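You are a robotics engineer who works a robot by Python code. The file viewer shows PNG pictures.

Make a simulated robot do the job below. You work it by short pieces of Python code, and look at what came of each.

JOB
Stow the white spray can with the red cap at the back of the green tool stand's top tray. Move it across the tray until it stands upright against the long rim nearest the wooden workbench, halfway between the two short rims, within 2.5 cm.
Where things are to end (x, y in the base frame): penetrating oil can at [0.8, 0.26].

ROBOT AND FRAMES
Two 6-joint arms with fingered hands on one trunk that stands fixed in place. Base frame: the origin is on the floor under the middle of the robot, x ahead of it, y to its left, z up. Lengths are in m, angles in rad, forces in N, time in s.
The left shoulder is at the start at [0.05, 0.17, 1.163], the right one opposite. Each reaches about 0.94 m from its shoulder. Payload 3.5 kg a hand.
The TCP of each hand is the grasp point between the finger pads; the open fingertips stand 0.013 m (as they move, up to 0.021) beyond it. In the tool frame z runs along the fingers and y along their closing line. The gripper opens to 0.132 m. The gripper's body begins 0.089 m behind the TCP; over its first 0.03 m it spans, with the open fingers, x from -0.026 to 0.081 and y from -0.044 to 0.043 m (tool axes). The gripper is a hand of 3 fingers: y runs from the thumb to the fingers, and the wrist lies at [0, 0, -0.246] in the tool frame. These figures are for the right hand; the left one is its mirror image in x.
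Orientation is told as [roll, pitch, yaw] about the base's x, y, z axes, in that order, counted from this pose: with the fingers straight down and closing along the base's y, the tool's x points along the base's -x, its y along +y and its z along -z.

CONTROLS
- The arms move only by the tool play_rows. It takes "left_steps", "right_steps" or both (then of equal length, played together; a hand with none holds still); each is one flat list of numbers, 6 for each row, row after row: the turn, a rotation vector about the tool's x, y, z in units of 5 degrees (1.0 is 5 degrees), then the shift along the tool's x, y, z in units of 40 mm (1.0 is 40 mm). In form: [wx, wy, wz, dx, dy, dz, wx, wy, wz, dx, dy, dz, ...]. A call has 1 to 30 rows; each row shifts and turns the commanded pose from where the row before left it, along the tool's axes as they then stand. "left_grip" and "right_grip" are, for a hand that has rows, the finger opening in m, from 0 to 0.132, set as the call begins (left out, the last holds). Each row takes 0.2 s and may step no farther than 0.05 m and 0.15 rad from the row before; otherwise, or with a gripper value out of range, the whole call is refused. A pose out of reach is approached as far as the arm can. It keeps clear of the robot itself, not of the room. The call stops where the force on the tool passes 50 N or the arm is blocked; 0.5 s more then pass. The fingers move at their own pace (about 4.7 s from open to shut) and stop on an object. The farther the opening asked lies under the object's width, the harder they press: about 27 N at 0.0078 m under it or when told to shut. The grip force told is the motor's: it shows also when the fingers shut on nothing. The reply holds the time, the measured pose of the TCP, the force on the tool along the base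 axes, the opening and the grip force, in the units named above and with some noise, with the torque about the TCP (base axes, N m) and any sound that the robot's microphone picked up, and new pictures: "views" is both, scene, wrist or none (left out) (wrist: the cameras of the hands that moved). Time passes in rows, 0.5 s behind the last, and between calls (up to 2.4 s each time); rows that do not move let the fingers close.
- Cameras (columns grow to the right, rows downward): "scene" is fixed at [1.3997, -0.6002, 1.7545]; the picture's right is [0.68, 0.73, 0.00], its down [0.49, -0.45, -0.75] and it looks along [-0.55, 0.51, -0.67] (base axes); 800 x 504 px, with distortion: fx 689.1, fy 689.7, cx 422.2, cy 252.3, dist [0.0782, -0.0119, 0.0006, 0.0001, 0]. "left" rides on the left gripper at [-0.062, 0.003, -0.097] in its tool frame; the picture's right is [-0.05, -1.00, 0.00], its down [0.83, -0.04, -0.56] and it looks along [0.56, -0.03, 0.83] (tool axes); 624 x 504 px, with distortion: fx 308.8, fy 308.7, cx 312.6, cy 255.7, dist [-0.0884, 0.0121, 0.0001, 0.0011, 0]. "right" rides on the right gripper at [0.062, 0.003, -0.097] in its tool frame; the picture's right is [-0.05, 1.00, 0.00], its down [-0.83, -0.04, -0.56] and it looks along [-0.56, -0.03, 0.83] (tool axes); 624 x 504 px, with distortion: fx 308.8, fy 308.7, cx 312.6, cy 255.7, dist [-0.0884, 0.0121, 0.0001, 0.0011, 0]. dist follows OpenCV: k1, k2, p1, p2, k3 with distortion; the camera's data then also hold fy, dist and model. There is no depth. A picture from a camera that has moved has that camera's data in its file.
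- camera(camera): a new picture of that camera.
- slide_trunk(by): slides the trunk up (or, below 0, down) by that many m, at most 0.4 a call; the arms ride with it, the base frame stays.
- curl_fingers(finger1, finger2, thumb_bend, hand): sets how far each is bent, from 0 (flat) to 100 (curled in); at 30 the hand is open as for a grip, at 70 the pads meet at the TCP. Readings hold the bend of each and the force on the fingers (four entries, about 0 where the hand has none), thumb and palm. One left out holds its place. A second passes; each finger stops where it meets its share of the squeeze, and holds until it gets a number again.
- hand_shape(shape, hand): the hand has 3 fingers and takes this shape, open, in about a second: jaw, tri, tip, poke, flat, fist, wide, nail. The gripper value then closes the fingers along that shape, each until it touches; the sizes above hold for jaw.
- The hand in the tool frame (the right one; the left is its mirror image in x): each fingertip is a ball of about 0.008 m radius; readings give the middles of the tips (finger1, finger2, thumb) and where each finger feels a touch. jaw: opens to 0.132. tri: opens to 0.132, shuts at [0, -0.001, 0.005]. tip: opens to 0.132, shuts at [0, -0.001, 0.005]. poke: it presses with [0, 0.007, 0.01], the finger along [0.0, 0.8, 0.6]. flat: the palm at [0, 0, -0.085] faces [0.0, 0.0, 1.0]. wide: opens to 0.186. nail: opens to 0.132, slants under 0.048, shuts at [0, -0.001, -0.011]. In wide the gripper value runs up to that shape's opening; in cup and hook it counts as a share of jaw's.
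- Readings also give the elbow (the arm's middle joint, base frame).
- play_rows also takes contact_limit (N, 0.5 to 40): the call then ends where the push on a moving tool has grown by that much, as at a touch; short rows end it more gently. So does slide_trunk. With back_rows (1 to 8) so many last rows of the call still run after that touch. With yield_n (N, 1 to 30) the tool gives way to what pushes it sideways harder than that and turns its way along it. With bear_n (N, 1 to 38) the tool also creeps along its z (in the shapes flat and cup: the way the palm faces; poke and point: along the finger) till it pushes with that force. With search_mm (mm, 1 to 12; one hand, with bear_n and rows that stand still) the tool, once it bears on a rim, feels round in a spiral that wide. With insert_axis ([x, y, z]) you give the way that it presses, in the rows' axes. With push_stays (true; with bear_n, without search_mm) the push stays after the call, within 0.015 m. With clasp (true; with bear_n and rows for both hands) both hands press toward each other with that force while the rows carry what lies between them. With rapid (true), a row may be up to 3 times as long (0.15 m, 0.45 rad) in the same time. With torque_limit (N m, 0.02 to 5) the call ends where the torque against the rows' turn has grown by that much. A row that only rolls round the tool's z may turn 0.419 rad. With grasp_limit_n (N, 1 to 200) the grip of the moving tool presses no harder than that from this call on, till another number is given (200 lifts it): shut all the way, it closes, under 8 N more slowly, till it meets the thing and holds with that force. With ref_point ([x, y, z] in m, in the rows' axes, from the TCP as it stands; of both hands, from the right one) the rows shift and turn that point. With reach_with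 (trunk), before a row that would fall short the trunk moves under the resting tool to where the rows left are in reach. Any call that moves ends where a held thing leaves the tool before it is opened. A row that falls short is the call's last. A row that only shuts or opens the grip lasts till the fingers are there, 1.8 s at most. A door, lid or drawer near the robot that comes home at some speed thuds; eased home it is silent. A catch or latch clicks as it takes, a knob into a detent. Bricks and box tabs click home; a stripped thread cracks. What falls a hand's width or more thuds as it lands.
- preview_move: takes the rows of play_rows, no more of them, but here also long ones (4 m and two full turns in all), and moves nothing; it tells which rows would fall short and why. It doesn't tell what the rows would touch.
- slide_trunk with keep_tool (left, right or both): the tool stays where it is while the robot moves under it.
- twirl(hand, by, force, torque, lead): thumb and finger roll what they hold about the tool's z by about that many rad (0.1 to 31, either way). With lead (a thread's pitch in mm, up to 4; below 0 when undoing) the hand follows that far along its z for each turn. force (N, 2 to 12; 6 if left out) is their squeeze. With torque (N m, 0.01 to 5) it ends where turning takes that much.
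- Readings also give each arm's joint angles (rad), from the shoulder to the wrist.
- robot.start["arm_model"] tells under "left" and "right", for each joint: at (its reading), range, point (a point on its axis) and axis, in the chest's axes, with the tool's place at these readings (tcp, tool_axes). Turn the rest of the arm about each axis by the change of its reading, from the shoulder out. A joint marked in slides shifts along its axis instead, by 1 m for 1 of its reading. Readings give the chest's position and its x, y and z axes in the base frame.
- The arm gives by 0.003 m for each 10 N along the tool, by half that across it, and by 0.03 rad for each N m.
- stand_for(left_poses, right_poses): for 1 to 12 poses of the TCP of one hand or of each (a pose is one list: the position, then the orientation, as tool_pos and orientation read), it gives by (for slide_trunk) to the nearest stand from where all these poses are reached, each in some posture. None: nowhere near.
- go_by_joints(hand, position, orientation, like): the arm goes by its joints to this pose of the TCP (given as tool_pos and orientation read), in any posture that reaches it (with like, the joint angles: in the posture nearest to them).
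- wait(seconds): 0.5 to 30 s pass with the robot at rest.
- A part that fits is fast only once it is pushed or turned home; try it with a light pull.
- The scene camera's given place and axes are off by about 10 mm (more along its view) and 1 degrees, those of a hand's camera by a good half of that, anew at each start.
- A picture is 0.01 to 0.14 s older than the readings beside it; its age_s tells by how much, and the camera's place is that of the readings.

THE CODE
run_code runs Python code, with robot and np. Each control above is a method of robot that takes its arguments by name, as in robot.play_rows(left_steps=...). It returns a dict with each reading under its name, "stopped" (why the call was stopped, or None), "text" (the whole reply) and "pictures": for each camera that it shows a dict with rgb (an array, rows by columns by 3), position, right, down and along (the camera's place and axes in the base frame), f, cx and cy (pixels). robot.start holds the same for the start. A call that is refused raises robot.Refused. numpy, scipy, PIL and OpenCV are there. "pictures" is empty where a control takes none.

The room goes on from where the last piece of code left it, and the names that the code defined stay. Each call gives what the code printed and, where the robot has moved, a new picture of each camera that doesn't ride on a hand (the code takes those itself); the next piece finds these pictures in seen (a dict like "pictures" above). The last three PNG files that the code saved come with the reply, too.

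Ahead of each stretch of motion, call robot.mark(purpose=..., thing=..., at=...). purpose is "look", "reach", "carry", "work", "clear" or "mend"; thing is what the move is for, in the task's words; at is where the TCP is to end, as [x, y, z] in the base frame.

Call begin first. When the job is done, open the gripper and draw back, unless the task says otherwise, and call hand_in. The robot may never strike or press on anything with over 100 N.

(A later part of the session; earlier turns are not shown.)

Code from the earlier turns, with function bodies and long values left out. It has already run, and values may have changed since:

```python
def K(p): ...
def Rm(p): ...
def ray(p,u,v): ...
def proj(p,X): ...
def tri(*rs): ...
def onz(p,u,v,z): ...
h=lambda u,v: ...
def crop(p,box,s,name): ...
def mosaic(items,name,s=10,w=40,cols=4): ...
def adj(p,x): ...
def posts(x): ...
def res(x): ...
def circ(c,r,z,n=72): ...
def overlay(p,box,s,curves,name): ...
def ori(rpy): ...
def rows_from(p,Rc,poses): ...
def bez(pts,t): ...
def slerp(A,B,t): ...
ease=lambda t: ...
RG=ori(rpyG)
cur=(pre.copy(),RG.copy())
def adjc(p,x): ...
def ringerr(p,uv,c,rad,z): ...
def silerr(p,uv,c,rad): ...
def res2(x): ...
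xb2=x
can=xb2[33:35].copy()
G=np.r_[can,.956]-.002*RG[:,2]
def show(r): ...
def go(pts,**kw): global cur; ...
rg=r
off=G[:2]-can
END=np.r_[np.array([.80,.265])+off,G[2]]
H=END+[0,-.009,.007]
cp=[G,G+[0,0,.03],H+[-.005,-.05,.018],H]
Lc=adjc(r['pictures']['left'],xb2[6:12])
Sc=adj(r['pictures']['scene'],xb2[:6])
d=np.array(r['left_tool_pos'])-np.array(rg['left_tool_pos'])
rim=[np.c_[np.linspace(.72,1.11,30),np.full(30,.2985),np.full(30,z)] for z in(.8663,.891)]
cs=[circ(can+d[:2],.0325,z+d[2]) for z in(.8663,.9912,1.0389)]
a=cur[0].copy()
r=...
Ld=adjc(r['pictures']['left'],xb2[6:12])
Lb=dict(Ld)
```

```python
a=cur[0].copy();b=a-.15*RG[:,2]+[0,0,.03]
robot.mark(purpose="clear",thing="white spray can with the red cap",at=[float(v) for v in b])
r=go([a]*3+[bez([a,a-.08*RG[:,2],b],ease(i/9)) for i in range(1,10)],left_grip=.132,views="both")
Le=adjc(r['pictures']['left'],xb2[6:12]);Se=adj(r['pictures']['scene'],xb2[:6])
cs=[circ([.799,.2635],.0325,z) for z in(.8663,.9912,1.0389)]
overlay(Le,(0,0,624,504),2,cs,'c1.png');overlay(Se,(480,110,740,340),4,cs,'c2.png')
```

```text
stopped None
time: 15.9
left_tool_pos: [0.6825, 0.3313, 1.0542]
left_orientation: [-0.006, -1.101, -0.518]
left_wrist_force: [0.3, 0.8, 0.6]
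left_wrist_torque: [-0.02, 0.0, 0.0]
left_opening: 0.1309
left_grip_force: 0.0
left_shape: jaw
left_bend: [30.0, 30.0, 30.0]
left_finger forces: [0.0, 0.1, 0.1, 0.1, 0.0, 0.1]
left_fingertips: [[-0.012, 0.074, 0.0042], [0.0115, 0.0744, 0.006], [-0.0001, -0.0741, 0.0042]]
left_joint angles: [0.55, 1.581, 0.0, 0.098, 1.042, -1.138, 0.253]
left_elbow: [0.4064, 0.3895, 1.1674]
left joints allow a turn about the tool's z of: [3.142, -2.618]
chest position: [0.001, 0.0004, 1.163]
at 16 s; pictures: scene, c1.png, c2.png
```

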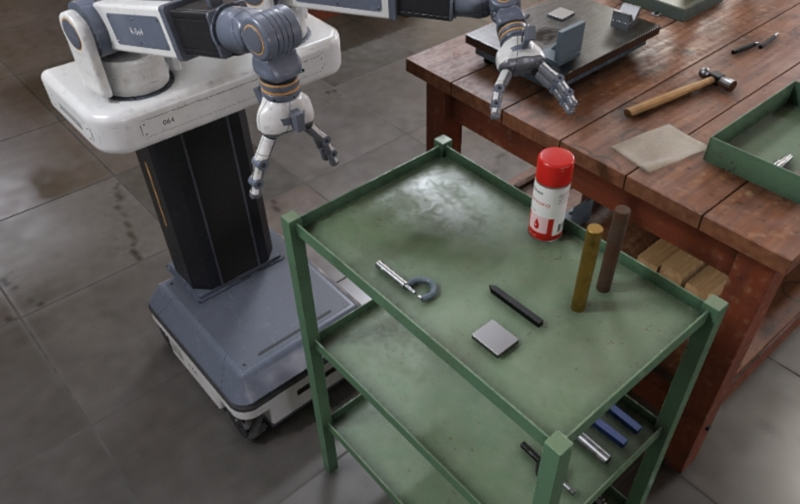

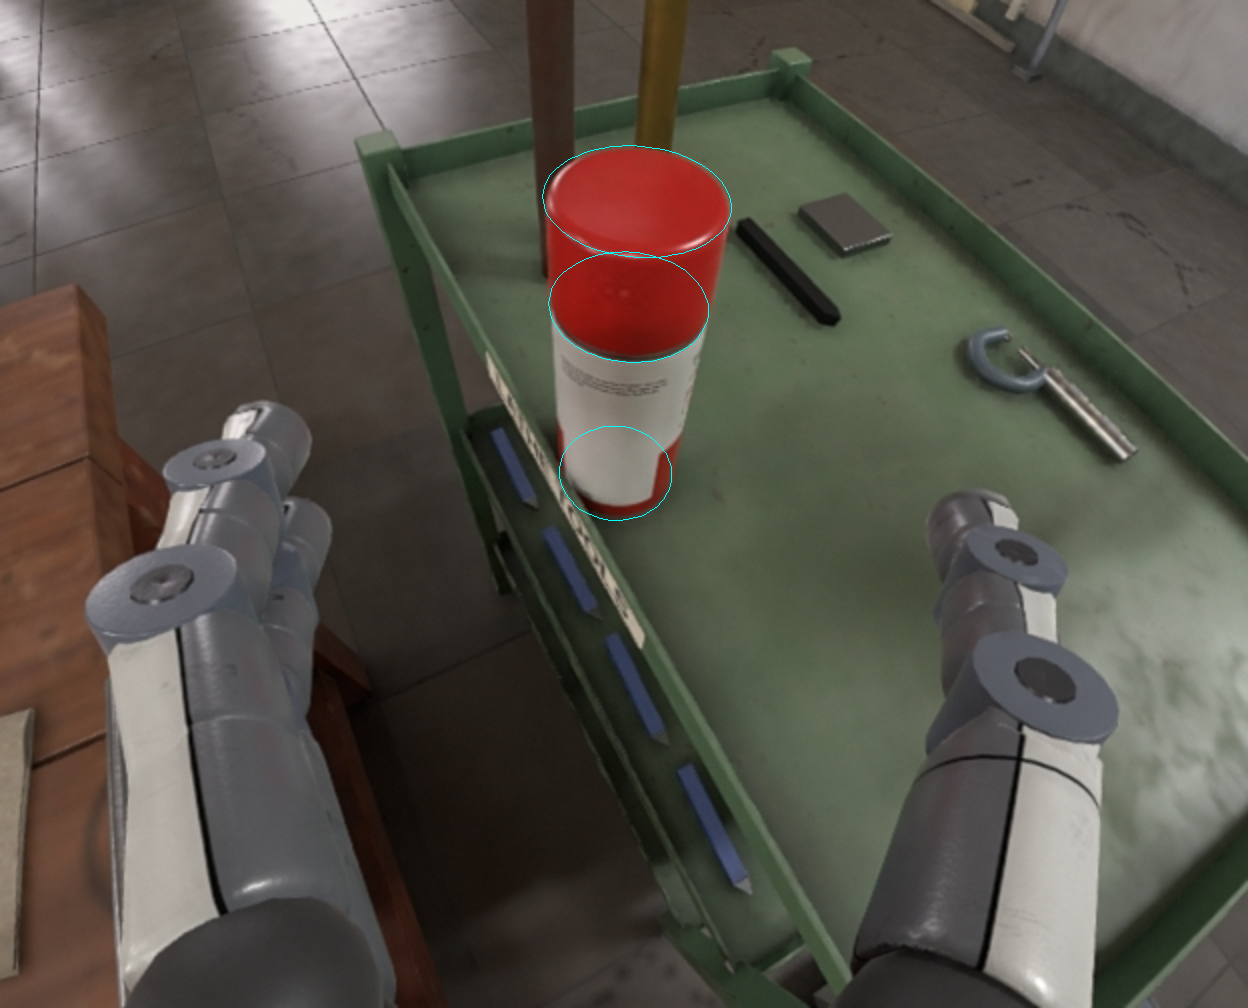

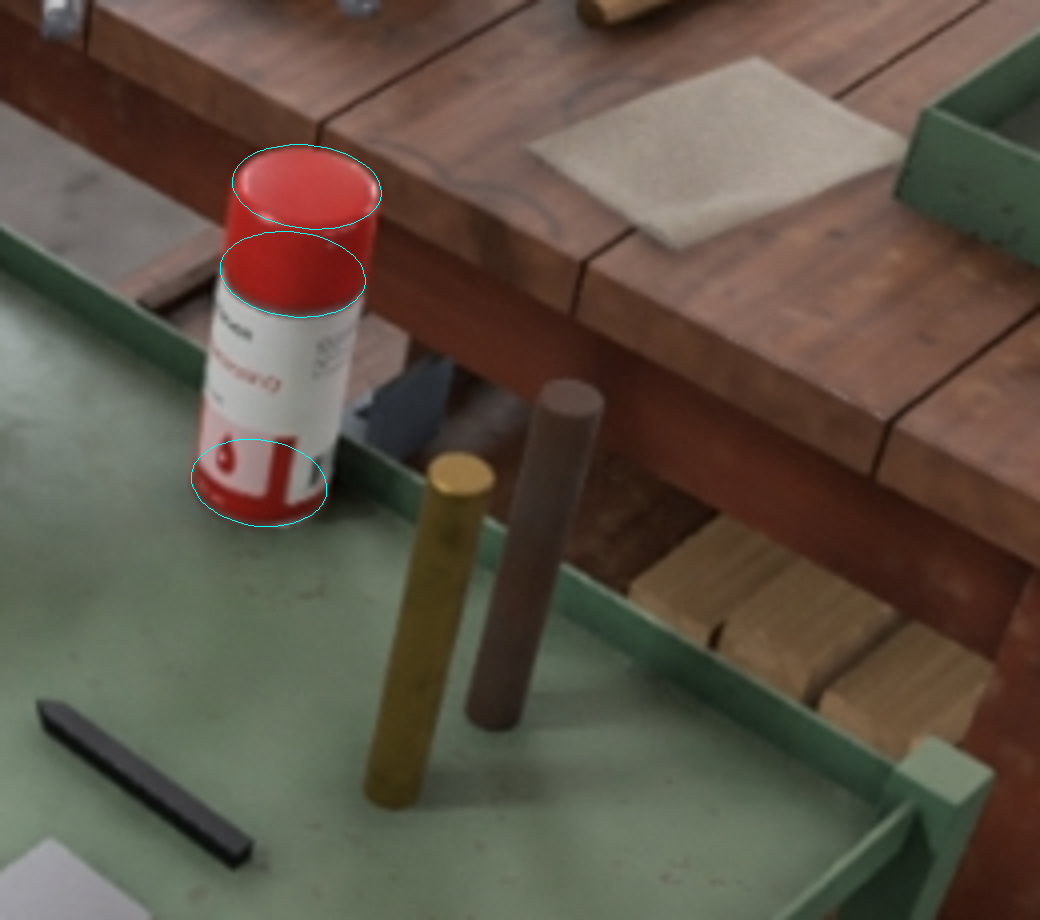

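Request:
hand_in()

```text
Handed in.
```

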